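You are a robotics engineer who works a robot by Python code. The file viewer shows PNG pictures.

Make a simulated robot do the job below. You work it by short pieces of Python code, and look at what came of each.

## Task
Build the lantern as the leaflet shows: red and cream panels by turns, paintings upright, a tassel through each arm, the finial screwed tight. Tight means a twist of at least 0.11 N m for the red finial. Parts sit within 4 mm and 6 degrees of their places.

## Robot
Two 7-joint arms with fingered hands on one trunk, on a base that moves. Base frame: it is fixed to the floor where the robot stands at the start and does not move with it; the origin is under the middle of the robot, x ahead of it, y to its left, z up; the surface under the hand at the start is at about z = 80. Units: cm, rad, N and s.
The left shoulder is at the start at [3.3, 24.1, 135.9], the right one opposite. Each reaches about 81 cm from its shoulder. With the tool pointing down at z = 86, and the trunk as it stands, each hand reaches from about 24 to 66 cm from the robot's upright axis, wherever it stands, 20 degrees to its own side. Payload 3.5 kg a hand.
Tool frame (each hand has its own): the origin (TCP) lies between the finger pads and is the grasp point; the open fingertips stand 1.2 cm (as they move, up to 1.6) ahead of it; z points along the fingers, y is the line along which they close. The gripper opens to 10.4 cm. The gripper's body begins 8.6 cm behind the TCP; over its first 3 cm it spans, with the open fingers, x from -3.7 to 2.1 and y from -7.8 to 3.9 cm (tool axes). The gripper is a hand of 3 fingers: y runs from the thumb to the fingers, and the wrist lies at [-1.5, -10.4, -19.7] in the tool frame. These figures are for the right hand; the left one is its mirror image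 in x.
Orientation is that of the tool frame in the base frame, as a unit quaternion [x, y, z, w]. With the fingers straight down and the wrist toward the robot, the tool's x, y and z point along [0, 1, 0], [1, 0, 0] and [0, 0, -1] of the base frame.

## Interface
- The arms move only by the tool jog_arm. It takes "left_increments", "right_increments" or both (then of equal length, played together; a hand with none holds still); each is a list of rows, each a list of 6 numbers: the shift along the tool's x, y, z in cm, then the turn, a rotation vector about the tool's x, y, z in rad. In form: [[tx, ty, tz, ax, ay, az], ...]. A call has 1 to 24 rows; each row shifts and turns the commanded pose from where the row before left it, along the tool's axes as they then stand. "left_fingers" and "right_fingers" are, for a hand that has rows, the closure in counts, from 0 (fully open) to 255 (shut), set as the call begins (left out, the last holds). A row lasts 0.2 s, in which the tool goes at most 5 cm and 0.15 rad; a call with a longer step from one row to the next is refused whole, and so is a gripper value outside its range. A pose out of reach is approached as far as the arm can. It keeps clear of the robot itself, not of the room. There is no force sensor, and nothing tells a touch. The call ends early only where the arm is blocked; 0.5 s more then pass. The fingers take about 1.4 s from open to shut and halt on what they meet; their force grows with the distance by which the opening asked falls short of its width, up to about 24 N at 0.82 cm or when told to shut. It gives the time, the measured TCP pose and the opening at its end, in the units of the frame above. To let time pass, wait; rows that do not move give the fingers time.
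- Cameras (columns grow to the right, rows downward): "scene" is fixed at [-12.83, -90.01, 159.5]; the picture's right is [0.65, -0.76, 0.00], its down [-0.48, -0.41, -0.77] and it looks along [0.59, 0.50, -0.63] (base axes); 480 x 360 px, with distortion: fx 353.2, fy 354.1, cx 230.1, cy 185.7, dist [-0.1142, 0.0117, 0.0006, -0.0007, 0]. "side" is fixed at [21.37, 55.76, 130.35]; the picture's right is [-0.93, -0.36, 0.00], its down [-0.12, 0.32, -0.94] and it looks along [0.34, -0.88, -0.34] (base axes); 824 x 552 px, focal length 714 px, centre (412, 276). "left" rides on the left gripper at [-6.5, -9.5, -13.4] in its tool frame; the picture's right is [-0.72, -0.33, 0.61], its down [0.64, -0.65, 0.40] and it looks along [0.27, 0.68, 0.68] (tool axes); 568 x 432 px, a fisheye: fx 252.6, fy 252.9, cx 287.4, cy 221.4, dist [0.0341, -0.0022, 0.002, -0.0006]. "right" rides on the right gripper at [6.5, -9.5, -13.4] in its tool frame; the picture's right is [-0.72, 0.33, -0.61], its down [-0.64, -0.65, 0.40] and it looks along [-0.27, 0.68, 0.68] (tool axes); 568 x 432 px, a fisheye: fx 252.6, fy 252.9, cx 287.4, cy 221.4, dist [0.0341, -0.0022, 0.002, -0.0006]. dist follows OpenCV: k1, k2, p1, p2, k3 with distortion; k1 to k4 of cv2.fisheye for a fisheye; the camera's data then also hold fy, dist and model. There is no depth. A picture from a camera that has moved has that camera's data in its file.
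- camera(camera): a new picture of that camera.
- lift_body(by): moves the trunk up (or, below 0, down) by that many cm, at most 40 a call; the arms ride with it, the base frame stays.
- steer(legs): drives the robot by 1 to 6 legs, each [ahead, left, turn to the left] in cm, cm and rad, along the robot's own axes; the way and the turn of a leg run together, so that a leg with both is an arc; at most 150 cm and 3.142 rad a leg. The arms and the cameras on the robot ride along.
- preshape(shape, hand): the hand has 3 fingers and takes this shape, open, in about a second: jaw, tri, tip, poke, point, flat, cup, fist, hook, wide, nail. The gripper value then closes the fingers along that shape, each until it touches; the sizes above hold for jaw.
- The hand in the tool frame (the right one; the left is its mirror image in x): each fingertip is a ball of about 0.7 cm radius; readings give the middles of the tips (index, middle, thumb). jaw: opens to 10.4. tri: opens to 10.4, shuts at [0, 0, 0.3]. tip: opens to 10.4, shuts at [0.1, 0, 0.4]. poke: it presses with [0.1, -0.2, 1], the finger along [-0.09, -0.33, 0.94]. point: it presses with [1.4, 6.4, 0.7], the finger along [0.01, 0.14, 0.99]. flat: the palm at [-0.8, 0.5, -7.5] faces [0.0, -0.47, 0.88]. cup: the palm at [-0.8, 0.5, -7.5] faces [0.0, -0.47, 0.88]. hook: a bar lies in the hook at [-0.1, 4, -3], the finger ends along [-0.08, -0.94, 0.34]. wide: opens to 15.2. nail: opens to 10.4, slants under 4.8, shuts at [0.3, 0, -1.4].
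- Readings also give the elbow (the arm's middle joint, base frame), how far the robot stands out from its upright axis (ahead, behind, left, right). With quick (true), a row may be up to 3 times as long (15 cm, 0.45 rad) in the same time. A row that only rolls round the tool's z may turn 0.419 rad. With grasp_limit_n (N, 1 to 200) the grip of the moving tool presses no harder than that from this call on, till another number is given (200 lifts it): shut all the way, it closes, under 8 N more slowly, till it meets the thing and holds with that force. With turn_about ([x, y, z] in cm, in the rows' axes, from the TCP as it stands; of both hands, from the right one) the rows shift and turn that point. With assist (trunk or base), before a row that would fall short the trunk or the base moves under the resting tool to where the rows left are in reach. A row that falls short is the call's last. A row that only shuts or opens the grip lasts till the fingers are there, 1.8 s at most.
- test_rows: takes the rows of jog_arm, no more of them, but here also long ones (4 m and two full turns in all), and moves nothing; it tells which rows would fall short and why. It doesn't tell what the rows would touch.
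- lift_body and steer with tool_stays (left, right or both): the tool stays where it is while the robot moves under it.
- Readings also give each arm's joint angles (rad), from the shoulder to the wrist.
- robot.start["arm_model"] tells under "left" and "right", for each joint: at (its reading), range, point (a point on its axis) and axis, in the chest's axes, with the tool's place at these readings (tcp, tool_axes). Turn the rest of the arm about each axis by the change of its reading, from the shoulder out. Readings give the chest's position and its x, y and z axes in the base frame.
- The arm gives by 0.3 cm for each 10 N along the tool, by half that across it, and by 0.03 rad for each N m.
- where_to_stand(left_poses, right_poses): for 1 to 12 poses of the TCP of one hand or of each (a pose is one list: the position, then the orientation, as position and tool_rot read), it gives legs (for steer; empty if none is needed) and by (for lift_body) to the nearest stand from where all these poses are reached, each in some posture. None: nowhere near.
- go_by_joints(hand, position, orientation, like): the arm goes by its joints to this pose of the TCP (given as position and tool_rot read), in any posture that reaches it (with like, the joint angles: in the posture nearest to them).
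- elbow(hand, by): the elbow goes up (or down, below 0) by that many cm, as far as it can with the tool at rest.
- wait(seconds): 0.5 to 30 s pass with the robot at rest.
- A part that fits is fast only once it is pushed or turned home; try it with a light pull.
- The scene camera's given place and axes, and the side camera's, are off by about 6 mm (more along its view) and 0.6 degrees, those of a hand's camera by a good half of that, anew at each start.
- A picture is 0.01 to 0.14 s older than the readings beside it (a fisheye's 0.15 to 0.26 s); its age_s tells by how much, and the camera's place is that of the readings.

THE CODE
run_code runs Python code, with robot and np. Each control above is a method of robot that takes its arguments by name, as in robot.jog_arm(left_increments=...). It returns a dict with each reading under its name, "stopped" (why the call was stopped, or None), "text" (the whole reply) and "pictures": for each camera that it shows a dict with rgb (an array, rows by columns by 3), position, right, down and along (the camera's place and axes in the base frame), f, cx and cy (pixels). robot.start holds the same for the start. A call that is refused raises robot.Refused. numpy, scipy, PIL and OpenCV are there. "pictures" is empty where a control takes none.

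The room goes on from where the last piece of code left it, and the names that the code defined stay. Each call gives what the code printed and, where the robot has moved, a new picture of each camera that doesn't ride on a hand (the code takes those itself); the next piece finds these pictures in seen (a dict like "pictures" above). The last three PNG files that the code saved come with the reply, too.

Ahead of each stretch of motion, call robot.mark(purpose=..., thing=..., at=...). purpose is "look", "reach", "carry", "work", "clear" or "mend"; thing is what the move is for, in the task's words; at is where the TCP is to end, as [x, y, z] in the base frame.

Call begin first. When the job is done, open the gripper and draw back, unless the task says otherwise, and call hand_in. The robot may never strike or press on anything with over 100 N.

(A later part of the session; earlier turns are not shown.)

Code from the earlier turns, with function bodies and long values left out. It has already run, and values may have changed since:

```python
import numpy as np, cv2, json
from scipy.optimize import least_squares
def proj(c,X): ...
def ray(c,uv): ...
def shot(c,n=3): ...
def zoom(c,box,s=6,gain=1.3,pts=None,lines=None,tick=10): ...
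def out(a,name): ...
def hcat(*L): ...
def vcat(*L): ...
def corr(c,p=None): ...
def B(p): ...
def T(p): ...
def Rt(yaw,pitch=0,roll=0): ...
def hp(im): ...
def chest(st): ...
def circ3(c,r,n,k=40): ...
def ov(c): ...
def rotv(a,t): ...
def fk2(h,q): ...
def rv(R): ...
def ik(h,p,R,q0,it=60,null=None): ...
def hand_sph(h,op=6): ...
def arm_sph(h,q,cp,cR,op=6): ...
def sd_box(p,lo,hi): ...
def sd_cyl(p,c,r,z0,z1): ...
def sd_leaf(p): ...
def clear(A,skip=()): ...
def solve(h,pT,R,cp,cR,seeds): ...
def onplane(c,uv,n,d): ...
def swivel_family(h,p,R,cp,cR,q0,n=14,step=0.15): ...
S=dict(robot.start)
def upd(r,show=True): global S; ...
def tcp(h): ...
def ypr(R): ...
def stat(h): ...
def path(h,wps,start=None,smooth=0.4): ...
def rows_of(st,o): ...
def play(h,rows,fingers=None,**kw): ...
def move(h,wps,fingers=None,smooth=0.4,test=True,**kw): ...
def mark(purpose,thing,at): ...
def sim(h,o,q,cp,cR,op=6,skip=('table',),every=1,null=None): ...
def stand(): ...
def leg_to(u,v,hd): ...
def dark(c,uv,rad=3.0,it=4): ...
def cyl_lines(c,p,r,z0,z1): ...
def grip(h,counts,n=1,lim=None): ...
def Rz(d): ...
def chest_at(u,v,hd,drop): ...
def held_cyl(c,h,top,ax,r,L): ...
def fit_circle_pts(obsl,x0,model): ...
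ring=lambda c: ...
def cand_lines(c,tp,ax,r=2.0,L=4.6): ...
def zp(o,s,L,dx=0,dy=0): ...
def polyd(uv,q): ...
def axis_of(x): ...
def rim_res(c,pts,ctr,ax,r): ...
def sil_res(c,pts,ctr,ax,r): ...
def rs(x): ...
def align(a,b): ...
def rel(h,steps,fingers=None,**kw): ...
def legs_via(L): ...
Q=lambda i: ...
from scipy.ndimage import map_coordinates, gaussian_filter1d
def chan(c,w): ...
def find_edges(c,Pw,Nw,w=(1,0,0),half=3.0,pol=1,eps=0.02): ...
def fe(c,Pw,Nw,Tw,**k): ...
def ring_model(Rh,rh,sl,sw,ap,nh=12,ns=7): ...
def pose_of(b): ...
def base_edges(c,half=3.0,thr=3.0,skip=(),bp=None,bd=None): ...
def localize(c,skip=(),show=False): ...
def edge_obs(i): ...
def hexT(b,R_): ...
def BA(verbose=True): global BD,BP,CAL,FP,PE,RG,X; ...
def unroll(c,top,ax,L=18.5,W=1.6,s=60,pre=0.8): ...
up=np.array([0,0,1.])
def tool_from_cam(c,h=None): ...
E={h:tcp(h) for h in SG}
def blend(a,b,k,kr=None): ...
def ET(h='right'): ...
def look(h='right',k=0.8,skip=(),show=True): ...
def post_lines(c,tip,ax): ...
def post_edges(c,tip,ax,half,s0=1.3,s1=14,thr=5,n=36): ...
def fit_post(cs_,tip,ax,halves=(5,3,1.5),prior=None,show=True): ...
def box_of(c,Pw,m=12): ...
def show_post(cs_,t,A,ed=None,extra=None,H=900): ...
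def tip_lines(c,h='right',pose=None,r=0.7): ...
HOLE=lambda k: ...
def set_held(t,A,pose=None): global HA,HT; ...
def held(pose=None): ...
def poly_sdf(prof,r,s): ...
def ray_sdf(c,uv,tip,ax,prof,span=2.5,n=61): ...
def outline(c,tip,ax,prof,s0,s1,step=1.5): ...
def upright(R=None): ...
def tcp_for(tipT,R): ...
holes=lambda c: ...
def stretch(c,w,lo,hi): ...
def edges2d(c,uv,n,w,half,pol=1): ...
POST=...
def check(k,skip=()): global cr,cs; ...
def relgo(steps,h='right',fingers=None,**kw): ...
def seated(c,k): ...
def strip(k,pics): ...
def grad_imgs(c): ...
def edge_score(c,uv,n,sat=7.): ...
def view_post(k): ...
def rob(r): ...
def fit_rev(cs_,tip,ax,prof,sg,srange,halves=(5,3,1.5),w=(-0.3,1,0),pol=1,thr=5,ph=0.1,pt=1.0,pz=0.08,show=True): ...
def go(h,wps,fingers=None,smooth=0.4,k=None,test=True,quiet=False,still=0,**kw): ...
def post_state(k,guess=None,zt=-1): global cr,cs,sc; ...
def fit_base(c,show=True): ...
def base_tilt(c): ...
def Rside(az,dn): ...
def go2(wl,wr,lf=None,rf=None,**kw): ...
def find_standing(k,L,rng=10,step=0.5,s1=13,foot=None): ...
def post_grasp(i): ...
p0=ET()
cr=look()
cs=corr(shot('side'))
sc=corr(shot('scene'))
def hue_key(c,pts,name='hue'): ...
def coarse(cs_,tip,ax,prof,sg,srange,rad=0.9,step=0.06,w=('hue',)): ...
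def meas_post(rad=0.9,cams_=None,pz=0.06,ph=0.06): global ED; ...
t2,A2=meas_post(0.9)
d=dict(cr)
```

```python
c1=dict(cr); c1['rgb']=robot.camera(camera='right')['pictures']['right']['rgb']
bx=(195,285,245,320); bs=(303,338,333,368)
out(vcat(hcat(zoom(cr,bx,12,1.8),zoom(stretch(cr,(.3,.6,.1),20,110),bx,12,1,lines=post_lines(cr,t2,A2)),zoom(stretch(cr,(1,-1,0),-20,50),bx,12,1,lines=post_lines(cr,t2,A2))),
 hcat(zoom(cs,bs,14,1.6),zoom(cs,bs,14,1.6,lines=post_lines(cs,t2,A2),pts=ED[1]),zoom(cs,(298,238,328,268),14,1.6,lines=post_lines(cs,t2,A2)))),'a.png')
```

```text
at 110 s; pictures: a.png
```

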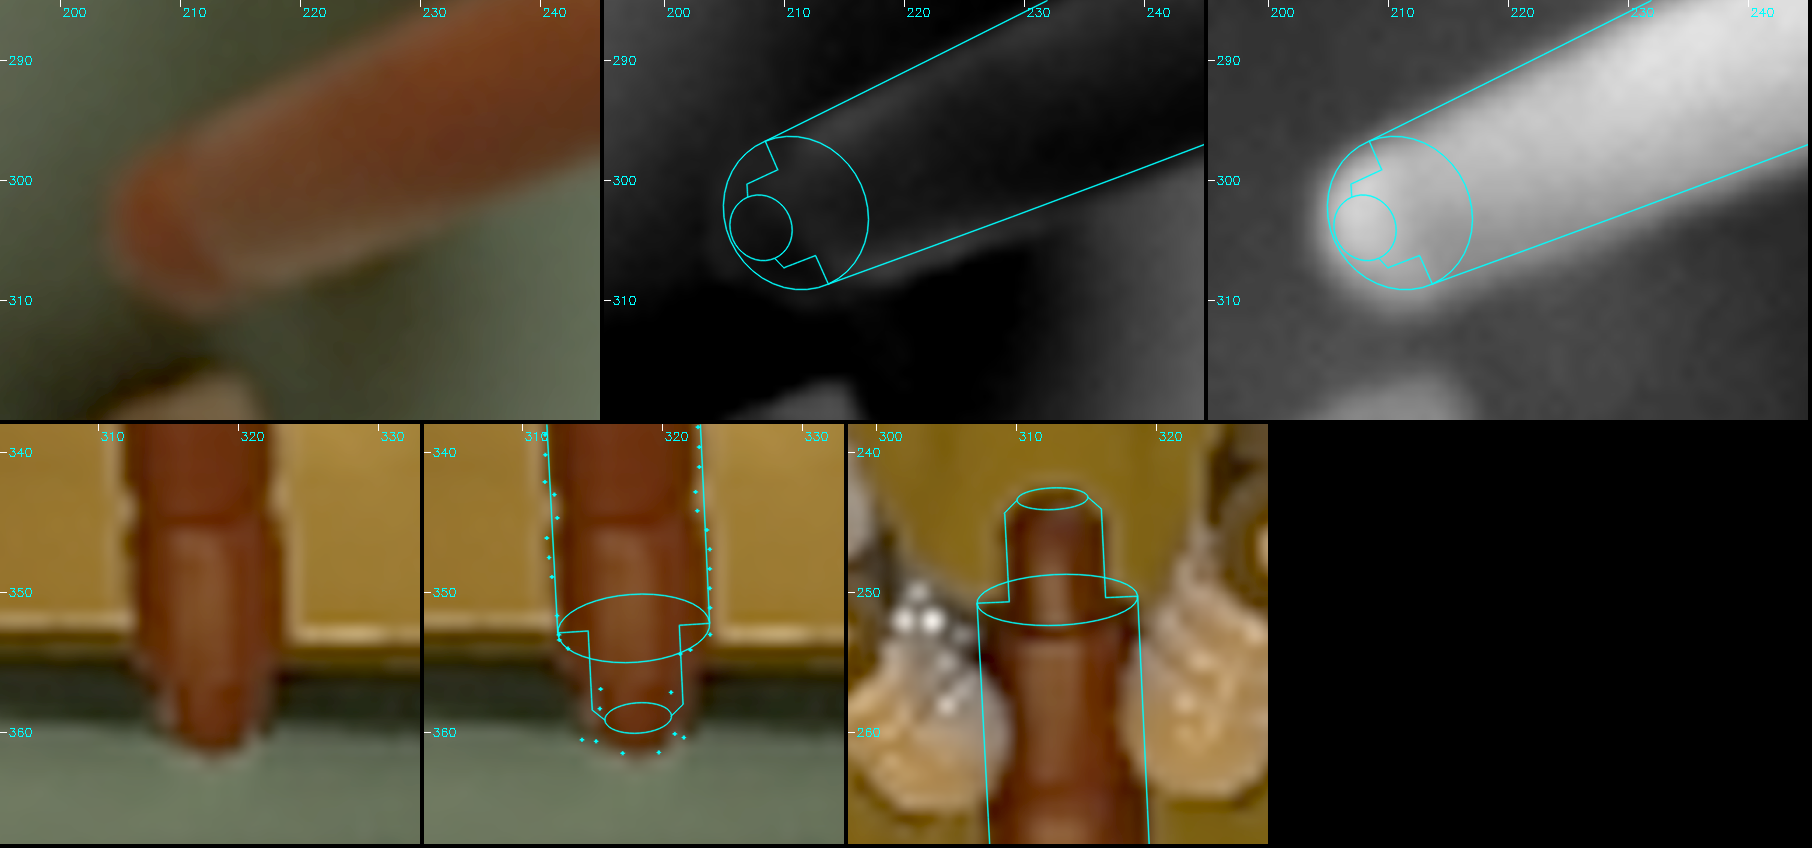

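```python
import inspect
t1,A1=held(tool_from_cam(cr))
t2,A2,ed=fit_rev([cr,cs],t1+B([-0.25,0.25,0]),A1,POST,15.2,(0,13.5),halves=(2.5,1.5),w=(-1,1,0),thr=2,pz=0.1,ph=0.1)
out(show_post([cr,cs],t2,A2),'a.png')
print(T(tool_from_cam(cr)[0]),T(E['right'][0]),HT,HA)
out(hcat(cs['rgb'],cr['rgb']),'b.png')
```

```text
tip [69.71 -5.09 85.04] tilt [-0.91  1.95] n [44, 119] shift [-0.08  0.4  -0.08  0.03 -0.14 -0.   -0.02] sd [0.05 0.04 0.07]
[ 69.37  -4.52 100.69] [ 69.39  -4.51 100.68] [-0.59  0.07 15.52] [ 0.01 -0.   -1.  ]
at 110 s; pictures: a.png, b.png
```

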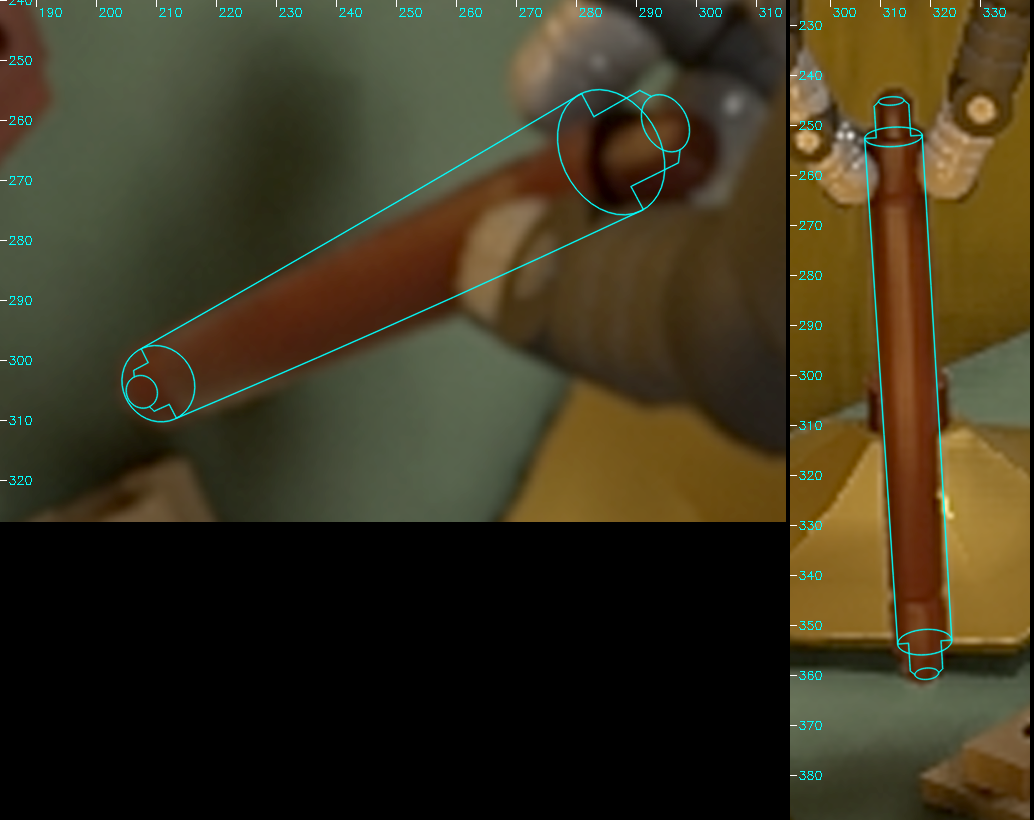

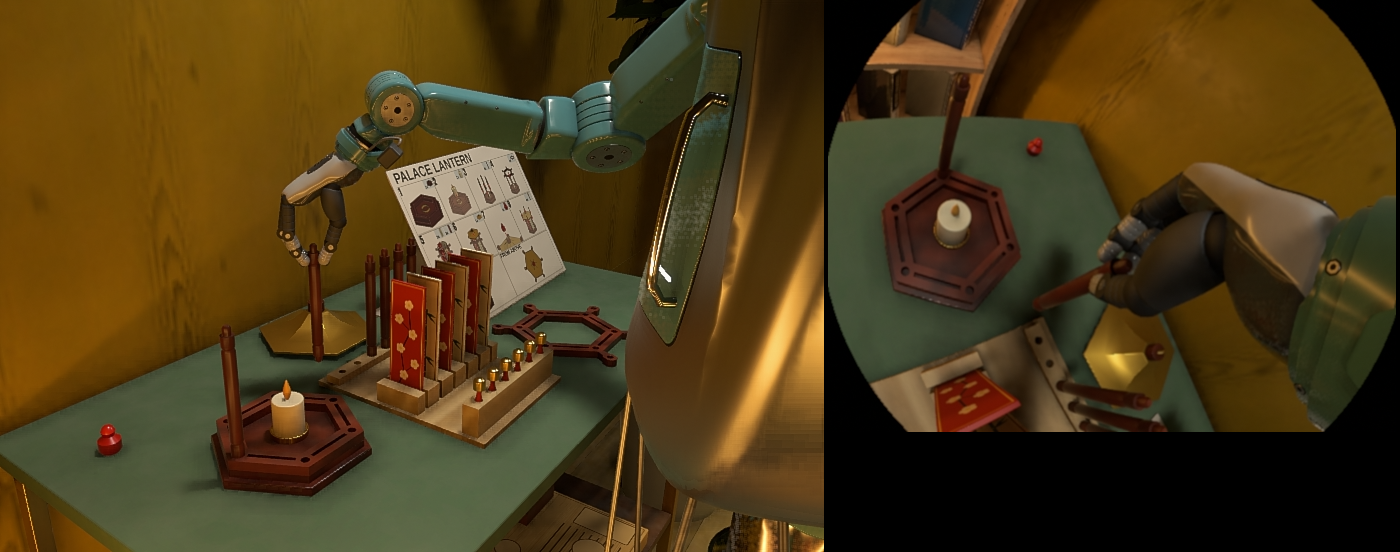

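```python
t1,A1=held(tool_from_cam(cr)); hd=t1+15.2*A1; tg=t1+B([-0.25,0.25,0]); Ag=(hd-tg)/np.linalg.norm(hd-tg)
t2,A2,ed=fit_rev([cr,cs],tg,Ag,POST,15.2,(0,13.5),halves=(2.5,1.5),w=(-1,1,0),thr=2,pz=0.1,ph=0.1)
def chimg(c,w,box,s,lo=None,hi=None,lines=None):
    a=chan(c,w); x0,y0,x1,y1=[int(b) for b in box]; sub=a[max(y0,0):y1,max(x0,0):x1]
    lo=np.percentile(sub,1) if lo is None else lo; hi=np.percentile(sub,99) if hi is None else hi
    g=np.clip((a-lo)/(hi-lo)*255,0,255).astype(np.uint8); d=dict(c); d['rgb']=np.dstack([g]*3)
    return zoom(d,box,s,1.0,lines=lines)
out(hcat(show_post([cr,cs],t2,A2),chimg(cs,(1,-1,0),(295,235,335,375),6,lines=post_lines(cs,t2,A2))),'a.png')
out(chimg(cr,(1,-1,0),(190,240,315,325),7,lines=post_lines(cr,t2,A2)),'b.png')
```

```text
tip [69.78 -5.07 85.01] tilt [-0.27  0.82] n [96, 121] shift [-0.15  0.4  -0.06  0.06 -0.16  0.04 -0.02] sd [0.04 0.04 0.07]
at 110 s; pictures: a.png, b.png
```

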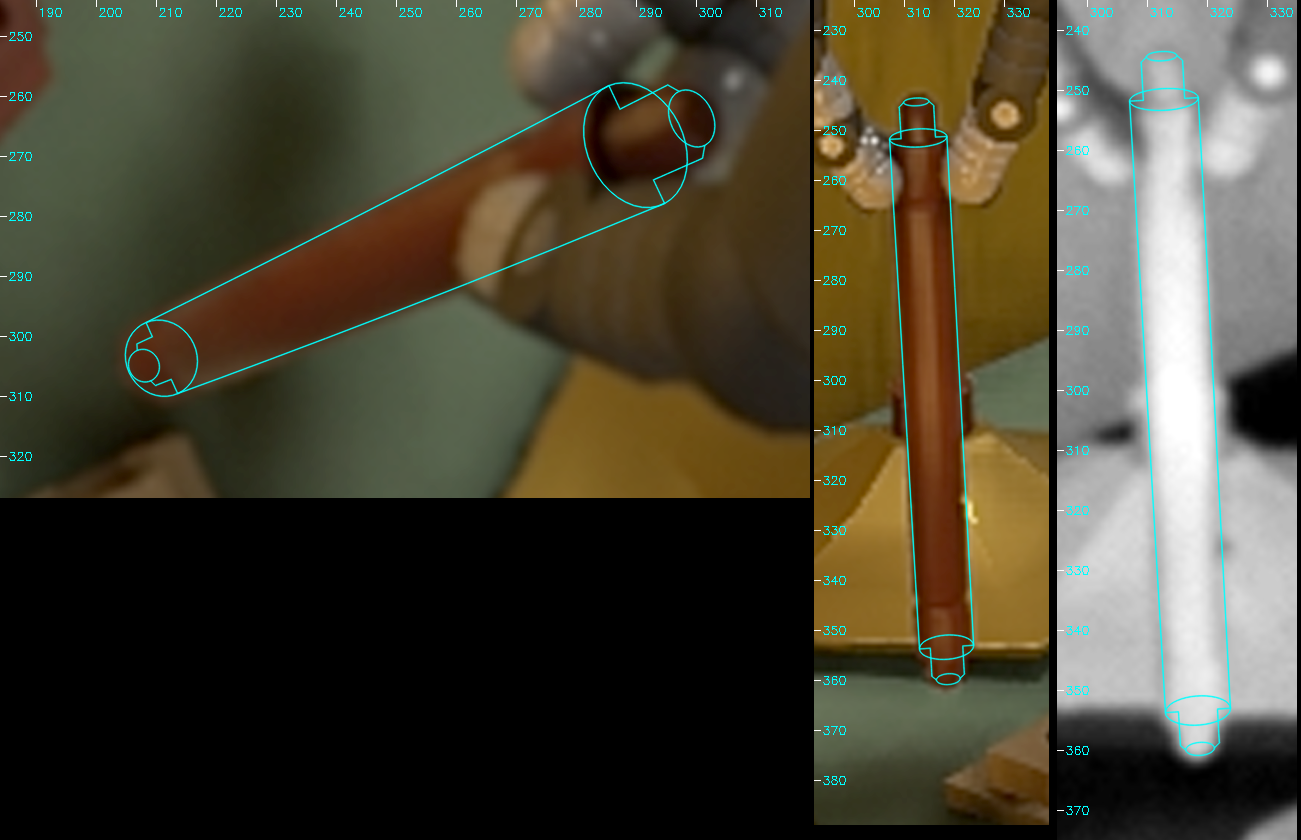

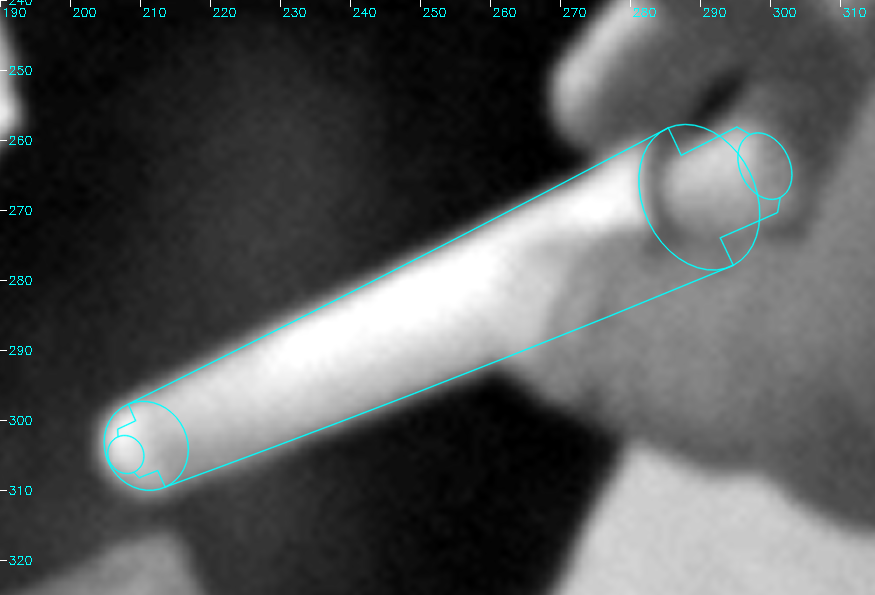

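```python
set_held(t2,A2,tool_from_cam(cr)); print(HT,HA)
R=upright(); print(ypr(R) if callable(ypr) else '')
H=HOLE(0); print(H)
tg=tcp_for(H+[0,0,0.45],R)
mark('carry','post',tcp_for(H+[0,0,-1],R))
go('right',[(tcp_for(H+[0,-3,1.8],R),R,3.5),(tg,R,1.5)],still=1)
cr=look(); cs=corr(shot('side')); sc=corr(shot('scene'))
out(view_post(0),'a.png')
```

```text
[-0.67  0.02 15.68] [ 0.01  0.   -1.  ]
[34.53  0.28  0.8 ]
[70.32 11.04 82.99]
right t=112.2 aim [69.99 11.36 99.12] read-aim [-0.07  0.01  0.35] [-0.05 -0.14  0.57] w 1.27 q [ 0.83  0.26 -0.73  1.24  0.47 -1.11  0.35] elb [ 43.7  -17.21 116.9 ]
loc 113 med 0.14 [-0.11  0.02  0.08] [0.12 0.   0.03]
  vision-E [-0.07  0.05  0.06] [ 0.12 -0.33  0.55] read-vision [-0.02 -0.05  0.26]
rel hole [0.06 0.1  0.54] [-0.35 -0.11]
at 112 s; pictures: scene, side, a.png
```

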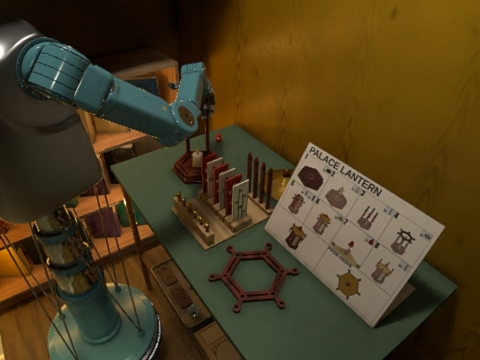

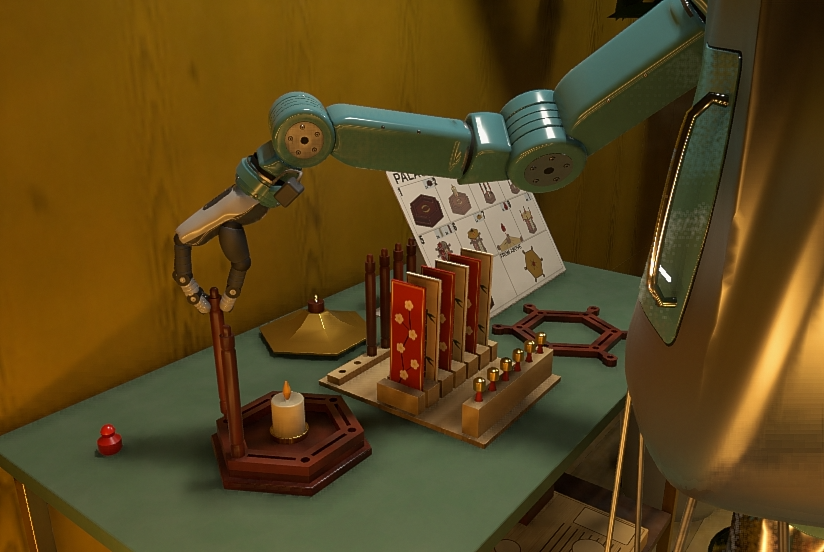

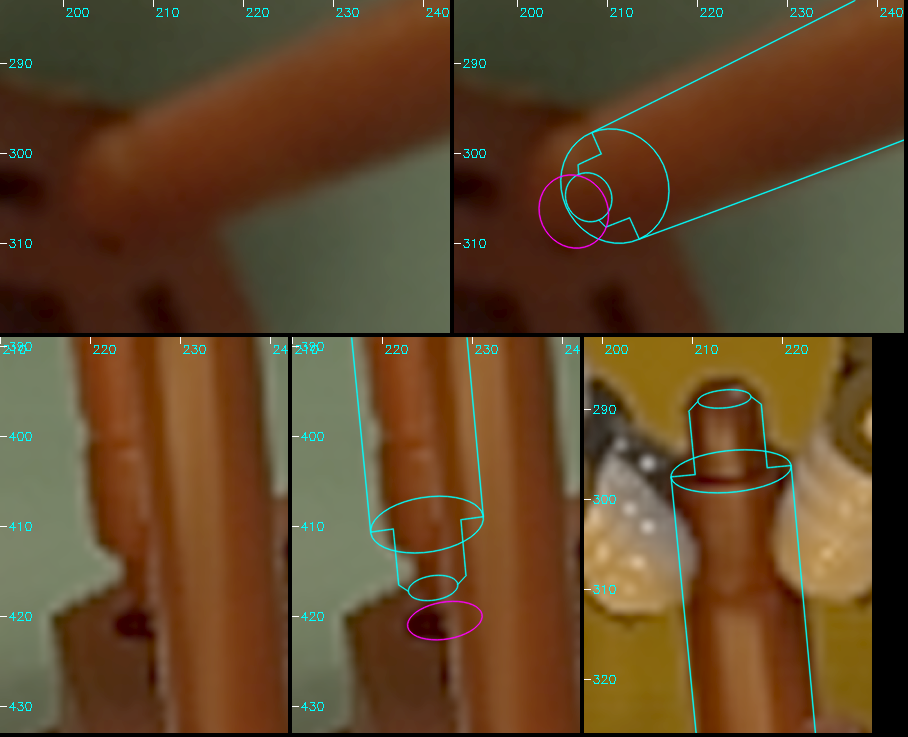

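```python
cr0=cr
cr=look(); cs=corr(shot('side')); sc=corr(shot('scene'))
t1,A1=held(tool_from_cam(cr))
out(vcat(hcat(chimg(cr,(1,-1,0),(190,250,310,325),5,lines=post_lines(cr,t1,A1)+holes(cr)),chimg(cr0,(1,-1,0),(190,250,310,325),5)),hcat(zoom(cr,(190,250,310,325),5,1.6,lines=post_lines(cr,t1,A1)+holes(cr)),chimg(cr,(1,0,0),(190,250,310,325),5))),'a.png')
out(hcat(zoom(cs,(200,280,250,430),6,1.5),zoom(cs,(200,280,250,430),6,1.5,lines=post_lines(cs,t1,A1)+holes(cs)), zoom(sc,(185,100,225,165),12,1.8,lines=post_lines(sc,t1,A1))),'b.png')
```

```text
loc 112 med 0.12 [-0.11  0.02  0.08] [0.12 0.   0.03]
  vision-E [-0.01  0.01  0.01] [ 0.02 -0.06  0.1 ] read-vision [-0.03 -0.05  0.25]
at 112 s; pictures: a.png, b.png
```

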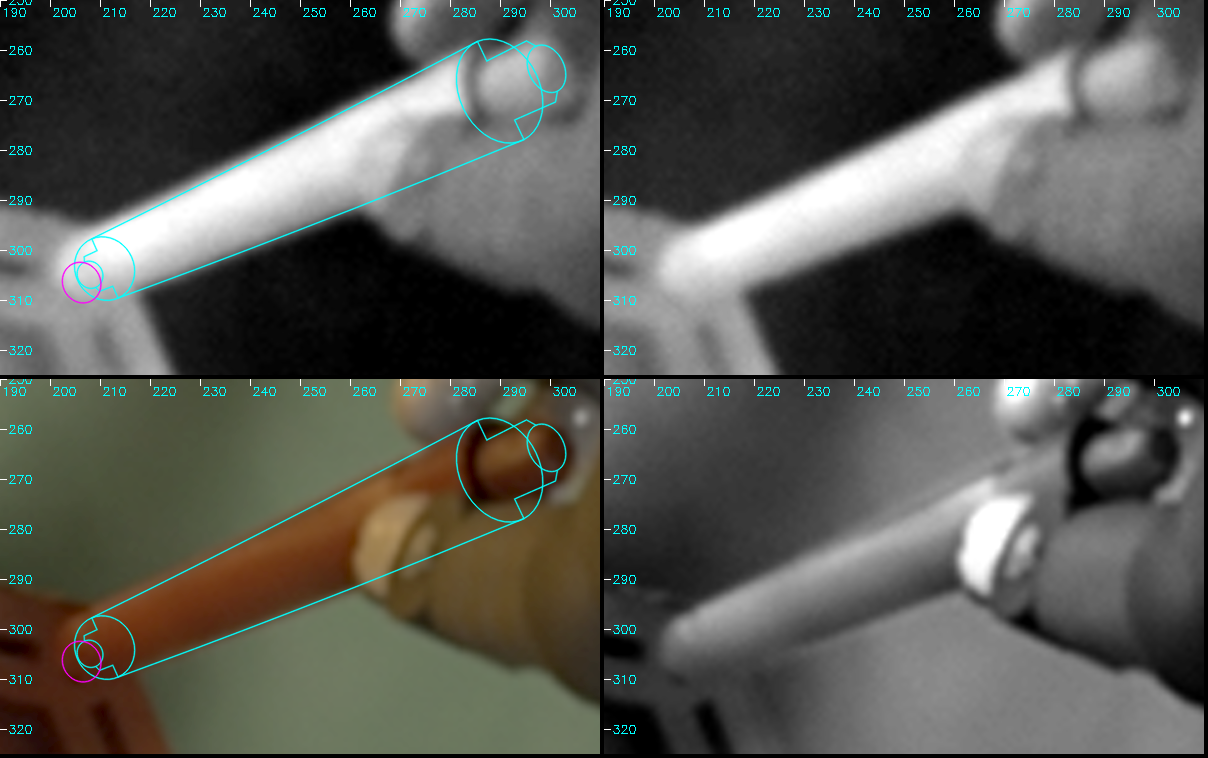

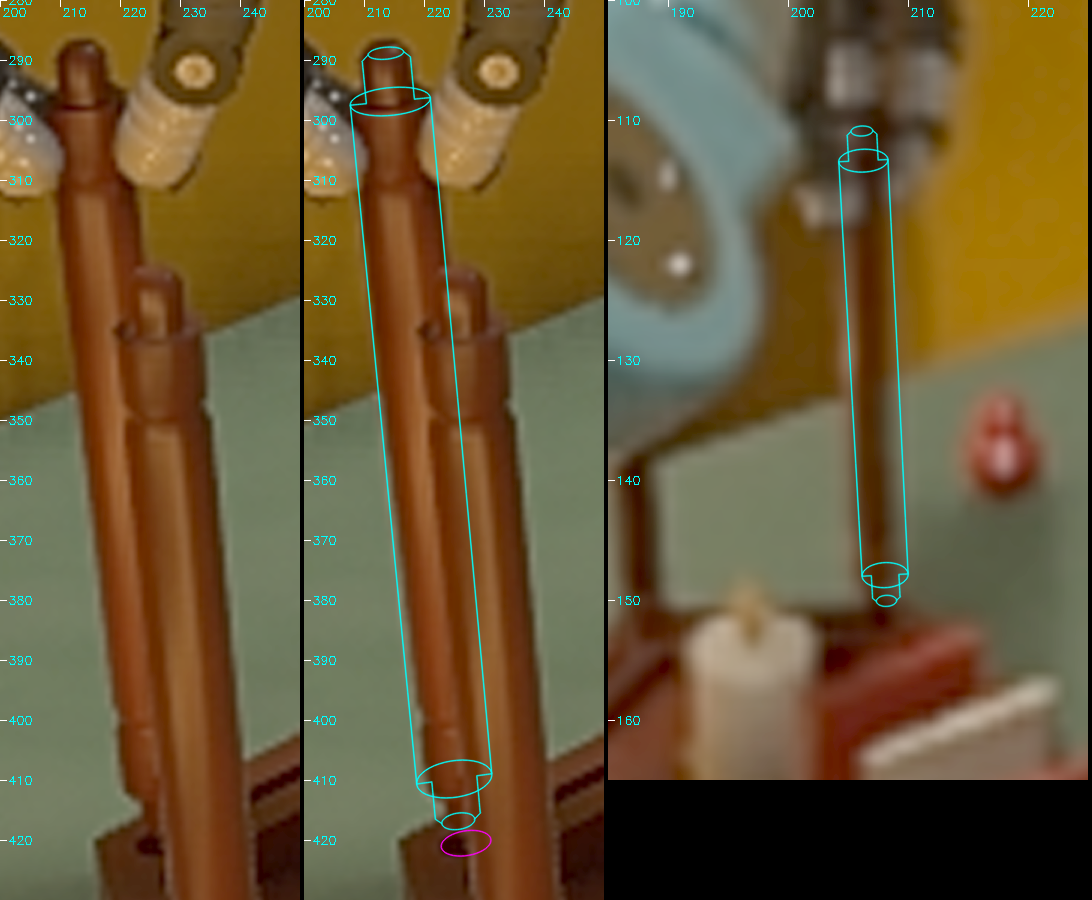

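```python
def fit_rev2(cs_,tip,ax,prof,sg,srange,halves=(2.5,1.5),w=(-1,1,0),pol=1,thr=2,ph=0.1,pt=1.0,pz=0.08,mask=None,show=True,ps=0.03):
    a=np.cross(ax,[0,1,0]); a/=np.linalg.norm(a); b=np.cross(ax,a); top0=tip+ax*sg; x=np.zeros(5+len(cs_))
    def mk(x):
        tp=tip+x[0]*a+x[1]*b; hd=top0+x[2]*a+x[3]*b; A=(hd-tp)/np.linalg.norm(hd-tp); return hd-(sg-x[4])*A,A
    for half in halves:
        ed=[];F0=[];J=[]
        t,A=mk(x)
        for j,c in enumerate(cs_):
            uv,n=outline(c,t,A,prof,*srange)
            if mask is not None: m=mask(c,uv); uv,n=uv[m],n[m]
            if not len(uv): ed.append(uv); continue
            e,bb=edges2d(c,uv,n,w,half if c['name']!='scene' else min(half,2),pol); e=e[bb>thr]; ed.append(e)
            if not len(e): continue
            f0=ray_sdf(c,e,t,A,prof); Jc=np.zeros((len(e),len(x))); Jc[:,5+j]=-1
            for k in range(5):
                d=np.zeros(len(x)); d[k]=0.03; Jc[:,k]=(ray_sdf(c,e,*mk(x+d),prof)-ray_sdf(c,e,*mk(x-d),prof))/0.06
            sg_=0.3 if c['name']=='scene' else 0.07; F0.append((f0-x[5+j])/sg_); J.append(Jc/sg_)
        F0=np.concatenate(F0); J=np.vstack(J); x1=x.copy()
        f=lambda x:np.r_[0.6*rob(F0+J@(x-x1)),x[2:4]/ph,x[:2]/pt,x[4]/pz,x[5:]/ps]
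        s=least_squares(f,x); x=s.x
    cov=np.linalg.inv(s.jac.T@s.jac); t,A=mk(x)
    if show: print('  tip',T(t),'tilt',np.degrees(T(A)[:2]),'n',[len(e) for e in ed],'shift',x,'sd',np.sqrt(np.diag(cov))[[0,1,4]])
    return t,A,ed
PLACED=[1]
def occl(c,uv):
    m=np.ones(len(uv),bool)
    for k in PLACED:
        tp=B(HOLE(k)+[0,0,-1]); m&=ray_sdf(c,uv,tp,up,POST)>0.25
    return m
t2,A2,ed=fit_rev2([cr,cs,sc],t1,A1,POST,15.2,(0,13.5),halves=(3,2,1.5),mask=occl,ph=0.06,pz=0.06)
print(T(t2)-HOLE(0))
out(hcat(chimg(cr,(1,-1,0),(190,250,310,325),6,lines=post_lines(cr,t2,A2)+holes(cr)),chimg(cs,(1,-1,0),(200,280,250,430),6,lines=post_lines(cs,t2,A2)+holes(cs))),'a.png')
out(hcat(zoom(cs,(212,395,240,430),20,1.6,tick=5),zoom(cs,(212,395,240,430),20,1.6,tick=5,lines=post_lines(cs,t2,A2)+holes(cs),pts=ed[1])),'b.png')
```

```text
tip [69.95 11.25 83.55] tilt [ 1.35 -0.59] n [109, 78, 27] shift [ 0.39 -0.22 -0.02  0.02  0.02  0.04 -0.02  0.  ] sd [0.05 0.03 0.05]
[-0.37  0.21  0.57]
at 112 s; pictures: a.png, b.png
```

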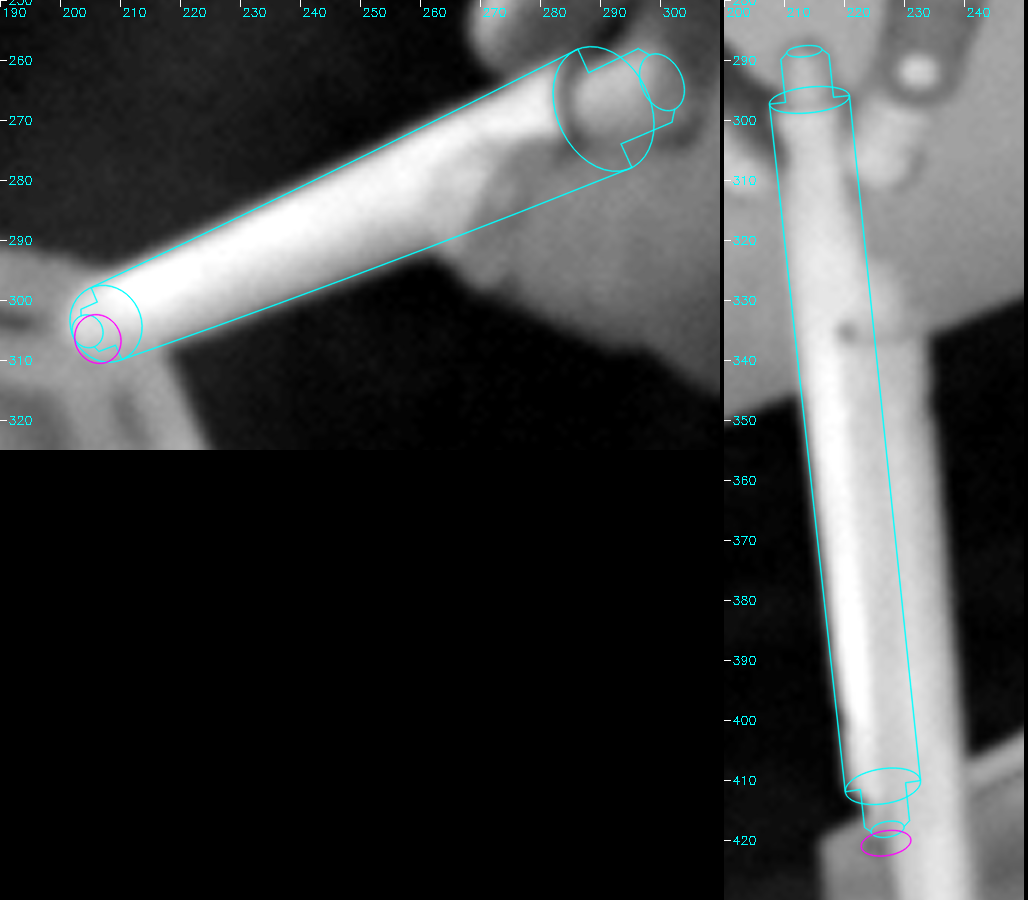

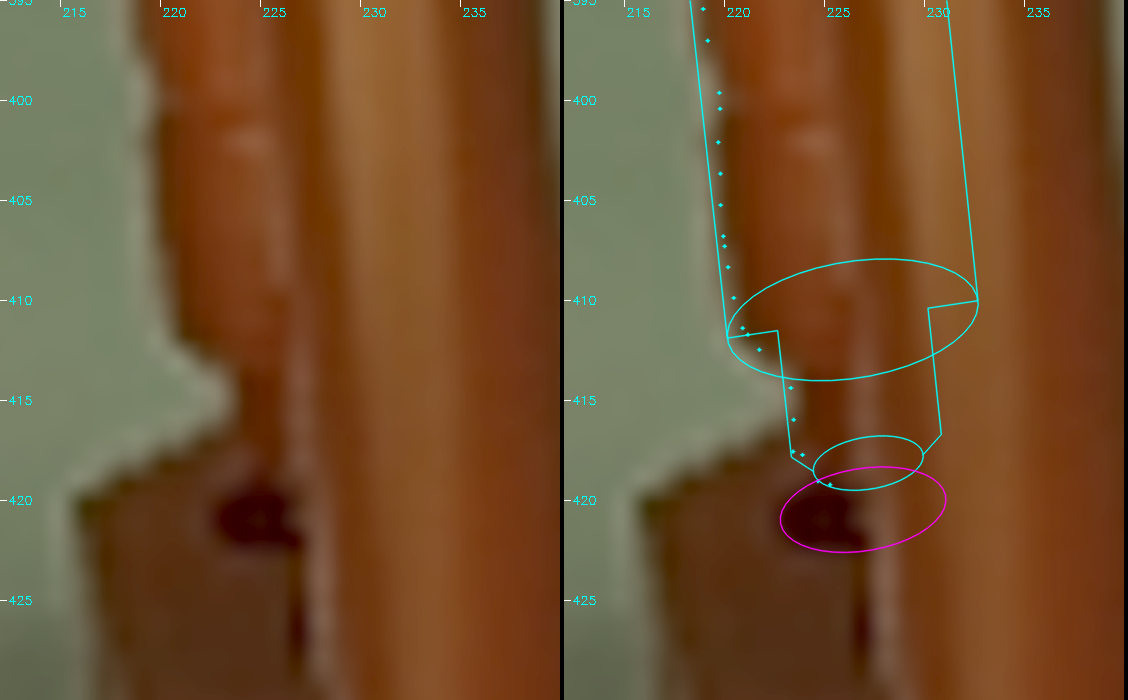

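```python
set_held(t2+B([-0.02,-0.04,0]),A2,tool_from_cam(cr))
R=E['right'][1]
go('right',[(tcp_for(H+[0,0,0.15],R),R,0.5)],still=1)
cr=look(); cs=corr(shot('side')); sc=corr(shot('scene'))
t1,A1=held(tool_from_cam(cr))
t2,A2,ed=fit_rev2([cr,cs,sc],t1,A1,POST,15.2,(0.3,13.5),halves=(2,1.5),mask=occl,ph=0.06,pz=0.06)
print(T(t2)-HOLE(0))
out(view_post(0),'a.png')
out(hcat(zoom(cs,(212,395,240,430),20,1.6,tick=5),chimg(cr,(1,-1,0),(190,280,240,325),14,lines=post_lines(cr,t1,A1)+holes(cr))),'b.png')
```

```text
right t=113.3 aim [70.34 11.25 98.8 ] read-aim [-0.19 -0.02  0.03] [-0.16  0.2  -0.05] w 1.27 q [ 0.83  0.26 -0.73  1.22  0.47 -1.09  0.34] elb [ 43.87 -17.07 116.66]
loc 109 med 0.13 [-0.07 -0.06  0.03] [0.54 0.   0.09]
  vision-E [-0.15  0.05  0.02] [ 0.4  -0.11  0.13] read-vision [-0.04 -0.06  0.01]
  tip [70.27 11.19 83.17] tilt [ 1.11 -0.84] n [104, 74, 28] shift [-0.07  0.02 -0.04 -0.03  0.02  0.04  0.    0.  ] sd [0.05 0.04 0.06]
[-0.05  0.15  0.18]
rel hole [-0.12  0.16  0.17] [ 1.25 -0.99]
at 113 s; pictures: scene, side, a.png, b.png
```

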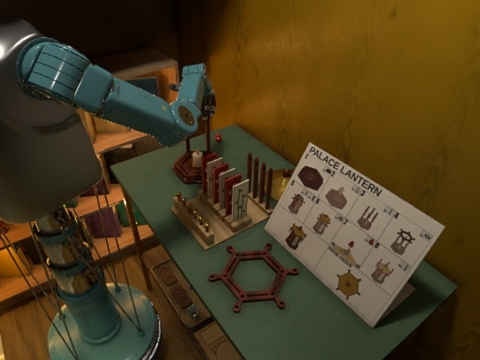

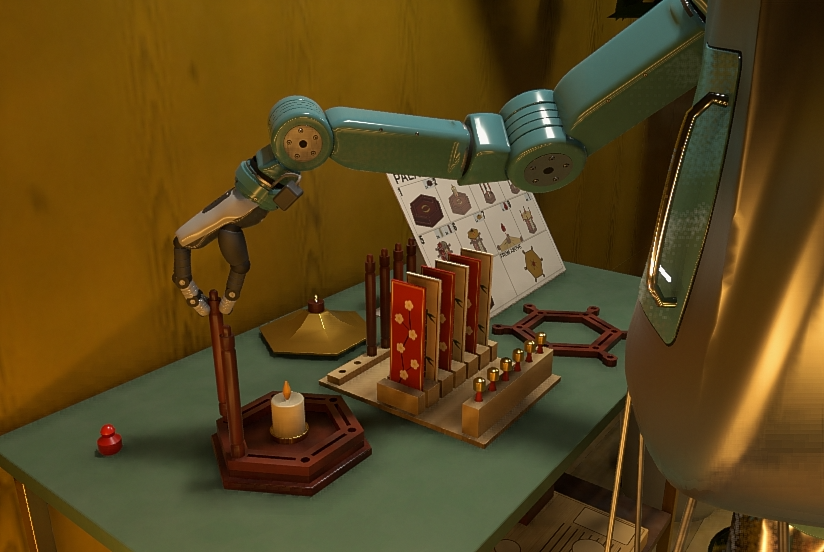

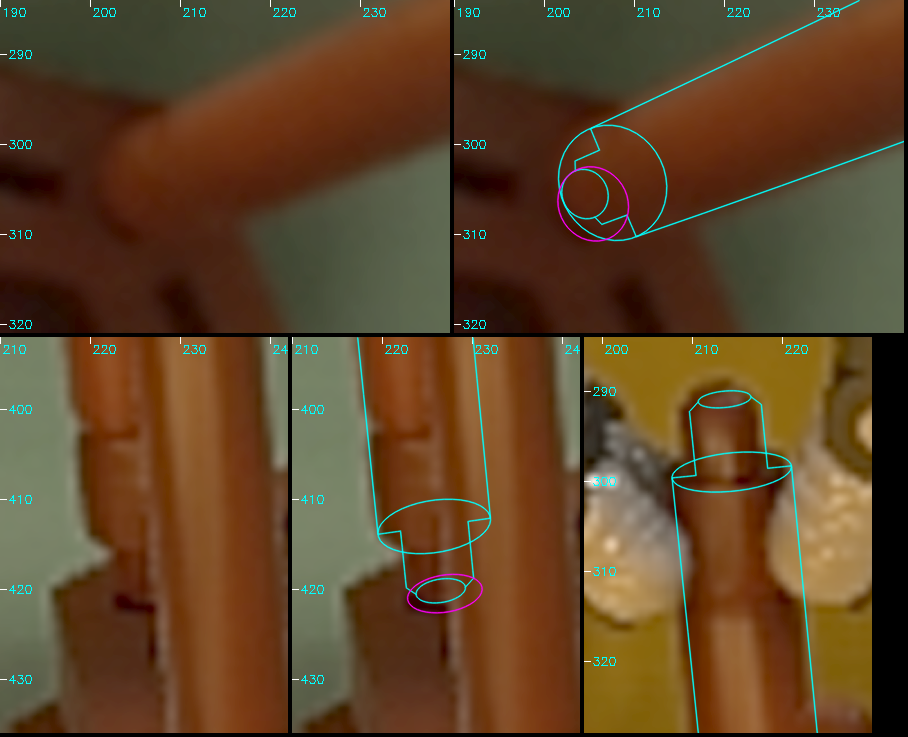

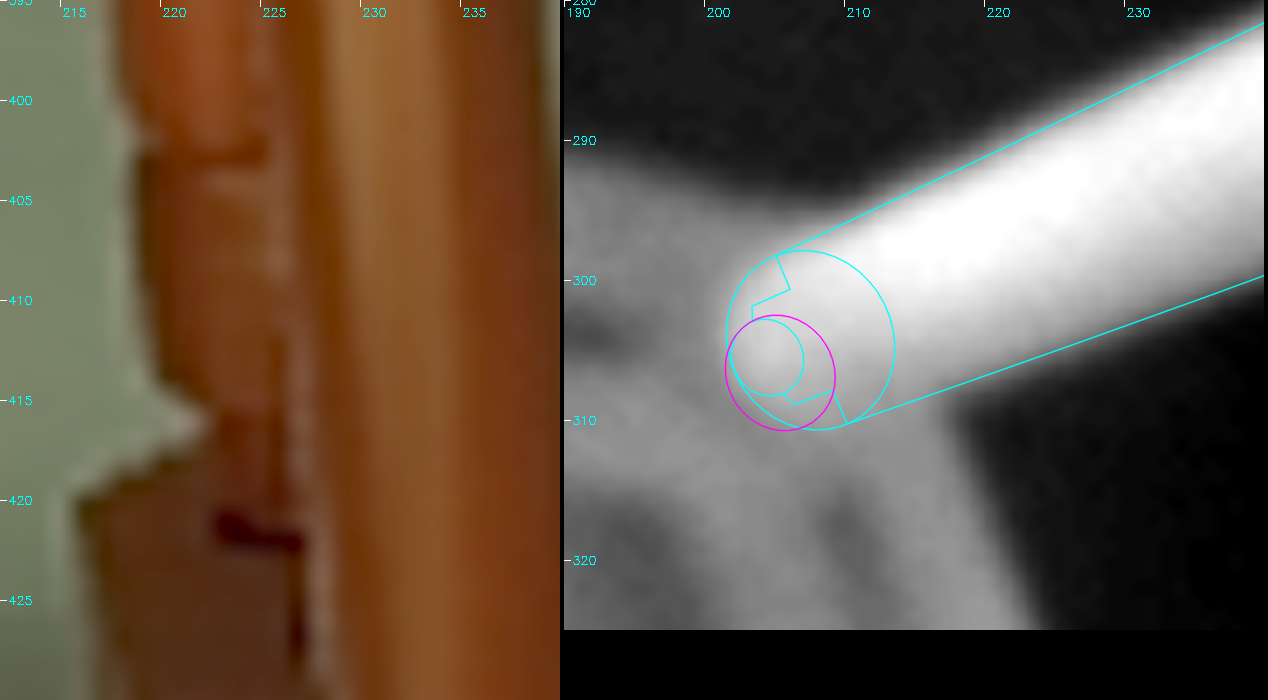

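```python
relgo([[0.08,-0.15,-0.08],[0,0,-0.25],[0,0,-0.35],[0,0,0]])
cr=look(); cs=corr(shot('side')); sc=corr(shot('scene'))
out(view_post(0),'a.png')
```

```text
right t=114.2 aim [70.3  11.14 98.13] read-aim [ 0.02 -0.04  0.05] w 1.27 [[0.54, 1.18, 0.25], [-1.2, 1.22, 0.35], [0.04, -1.23, 0.21]]
loc 105 med 0.12 [-0.01 -0.2   0.02] [0.17 0.08 0.06]
  vision-E [0.1  0.06 0.06] [-0.36  0.05 -0.14] read-vision [-0.08 -0.1  -0.01]
rel hole [ 0.07 -0.06 -0.46] [ 1.32 -0.55]
at 114 s; pictures: scene, side, a.png
```

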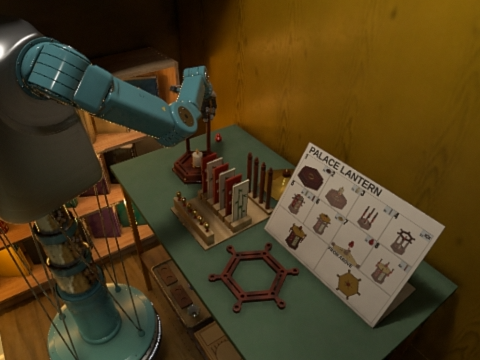

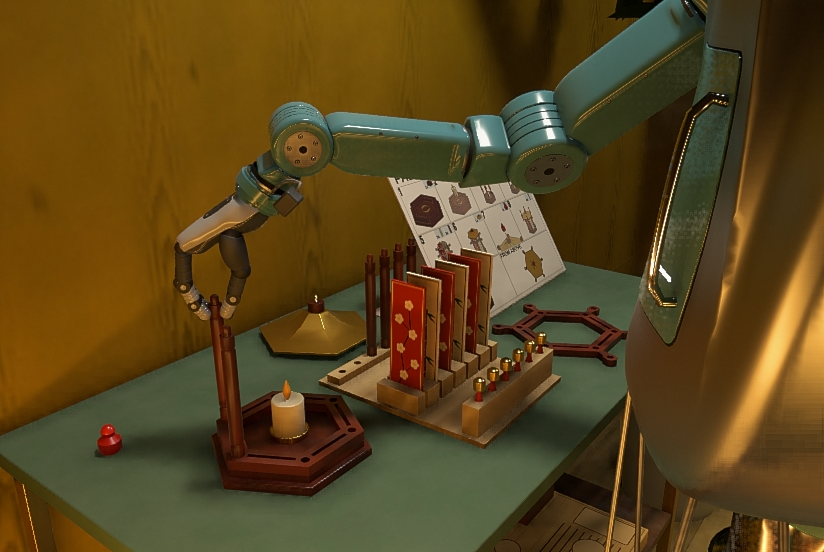

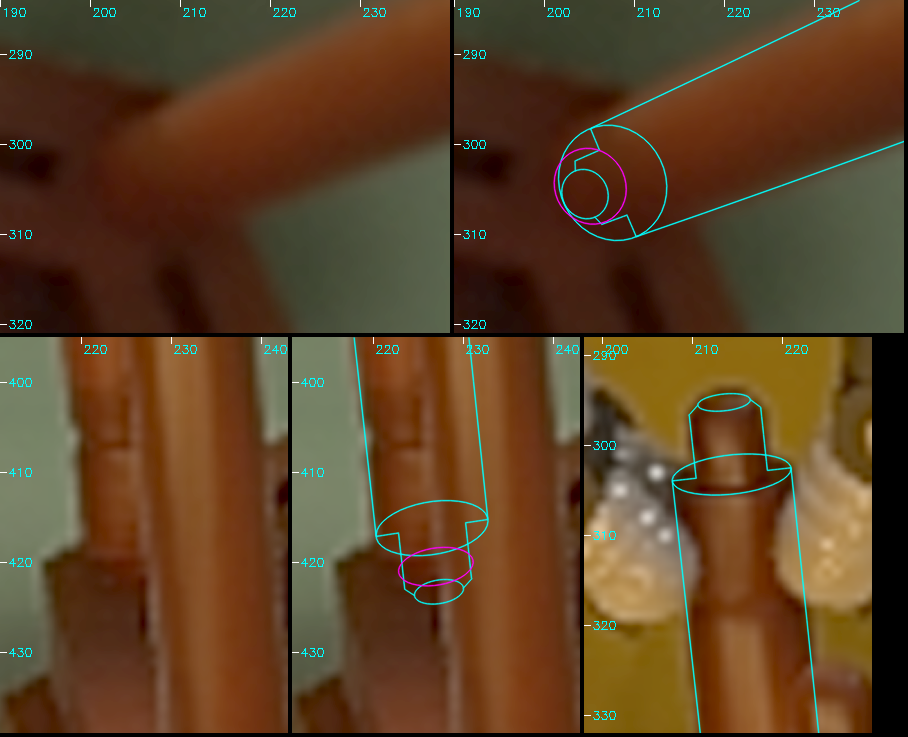

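```python
relgo([[-0.15,0.07,-0.3],[-0.15,0.06,-0.3]])
mark('clear','post',T(E['right'][0])+[0,0,4])
grip('right',175,2)
cs=corr(shot('side')); cr=look()
tt=B(HOLE(0)+[0,0,-1])
out(hcat(zoom(cs,(195,280,260,465),4,1.5),zoom(cs,(195,280,260,465),4,1.5,lines=post_lines(cs,tt,up)+holes(cs)),zoom(cr,(185,215,345,335),5,1.5,lines=post_lines(cr,tt,up))),'a.png')
```

```text
right t=115.1 aim [70.08 11.32 97.58] read-aim [-0.09 -0.11  0.12] w 1.28 [[0.54, 1.18, 0.25], [-1.14, 1.19, 0.5], [0.04, -1.23, 0.21]]
right t=116.6 width 3.32 [[0.59, 2.26, 0.39], [-1.13, 2.4, 0.37], [0.03, -2.4, 0.23]]
loc 107 med 0.15 [-0.05 -0.02  0.04] [0.29 0.02 0.04]
  vision-E [-0.06 -0.03 -0.16] [ 0.12 -0.08  0.05] read-vision [-0.08 -0.02  0.22]
at 117 s; pictures: scene, side, a.png
```

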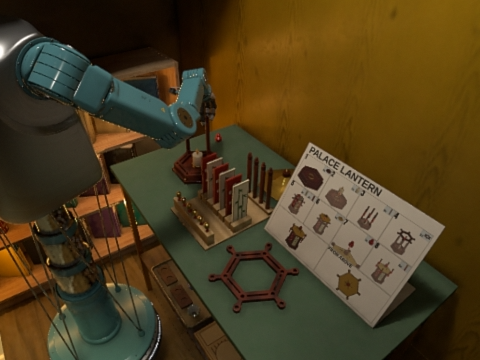

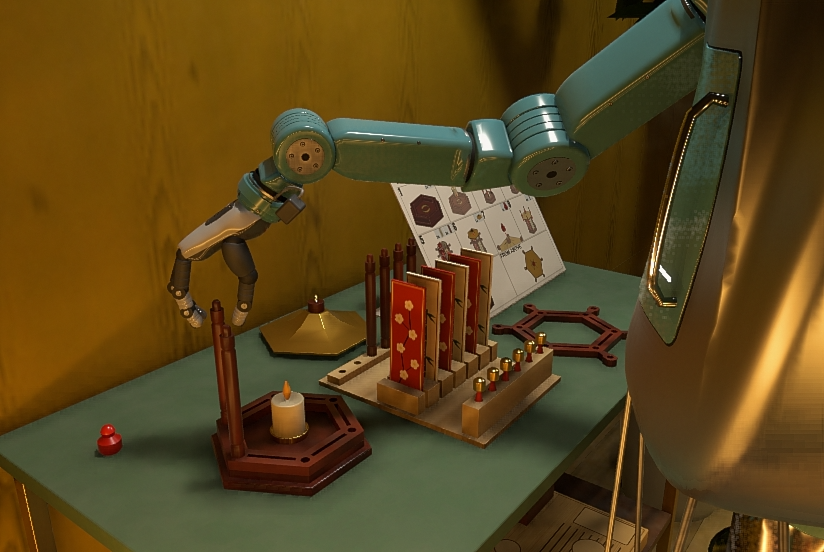

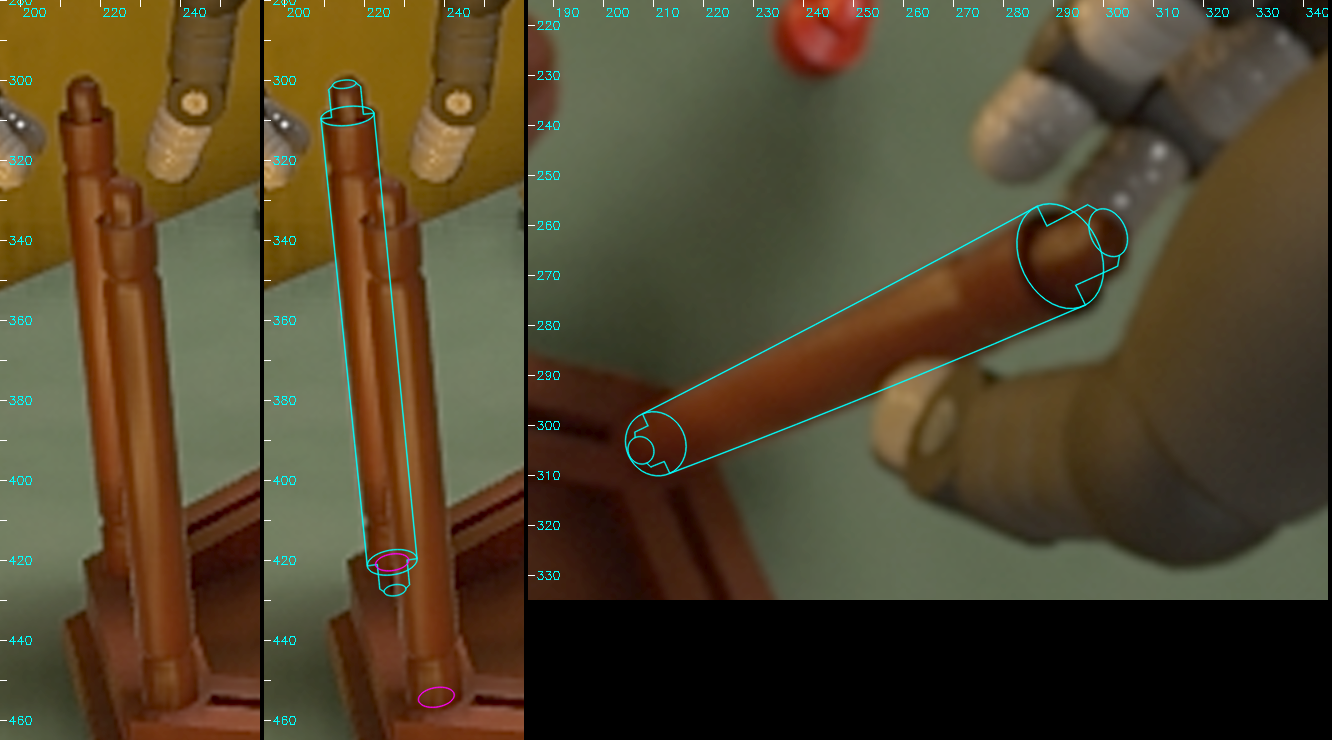

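```python
PLACED=[1,0]
def post_grasp(i): return np.r_[Q(i)[:2]+[-0.08,0.22],96.2]
def to_post(i):
    p=T(E['right'][0]); g=post_grasp(i)
    mark('reach','post',g)
    go('right',[(np.r_[p[:2],101.0],None,2.0),(np.r_[p[:2]*0.8+g[:2]*0.2,101.8],Rt(ypr(E['right'][1])[0]*0.8),3.5),(np.r_[g[:2]+[0,1.0],101.0],Rt(0),4.5),(np.r_[g[:2],99.6],Rt(0),1.5)],fingers=175,still=1)
to_post(2)
cr=look(); cs=corr(shot('side'))
print(Q(2))
tt=B(np.r_[Q(2)[:2],80.57])
out(hcat(zoom(cs,(340,215,420,365),5,1.5,lines=post_lines(cs,tt,up)),zoom(cr,(185,215,345,335),5,1.5,lines=post_lines(cr,tt,up))),'a.png')
```

```text
right t=119.3 aim [ 69.35 -15.99  99.6 ] read-aim [-0.21 -0.29  0.28] [-0.18  0.14 -0.21] w 3.32 q [ 0.39  0.79 -0.39  1.76  0.41 -1.3   0.79] elb [ 37.23 -35.58 116.12]
loc 90 med 0.17 [ 0.1  -0.17  0.03] [ 0.04 -0.14  0.06]
  vision-E [-0.11 -0.01  0.27] [-0.1   0.02  0.02] read-vision [-0.1  -0.22 -0.03]
[ 69.43 -16.21  97.51]
at 119 s; pictures: scene, side, a.png
```

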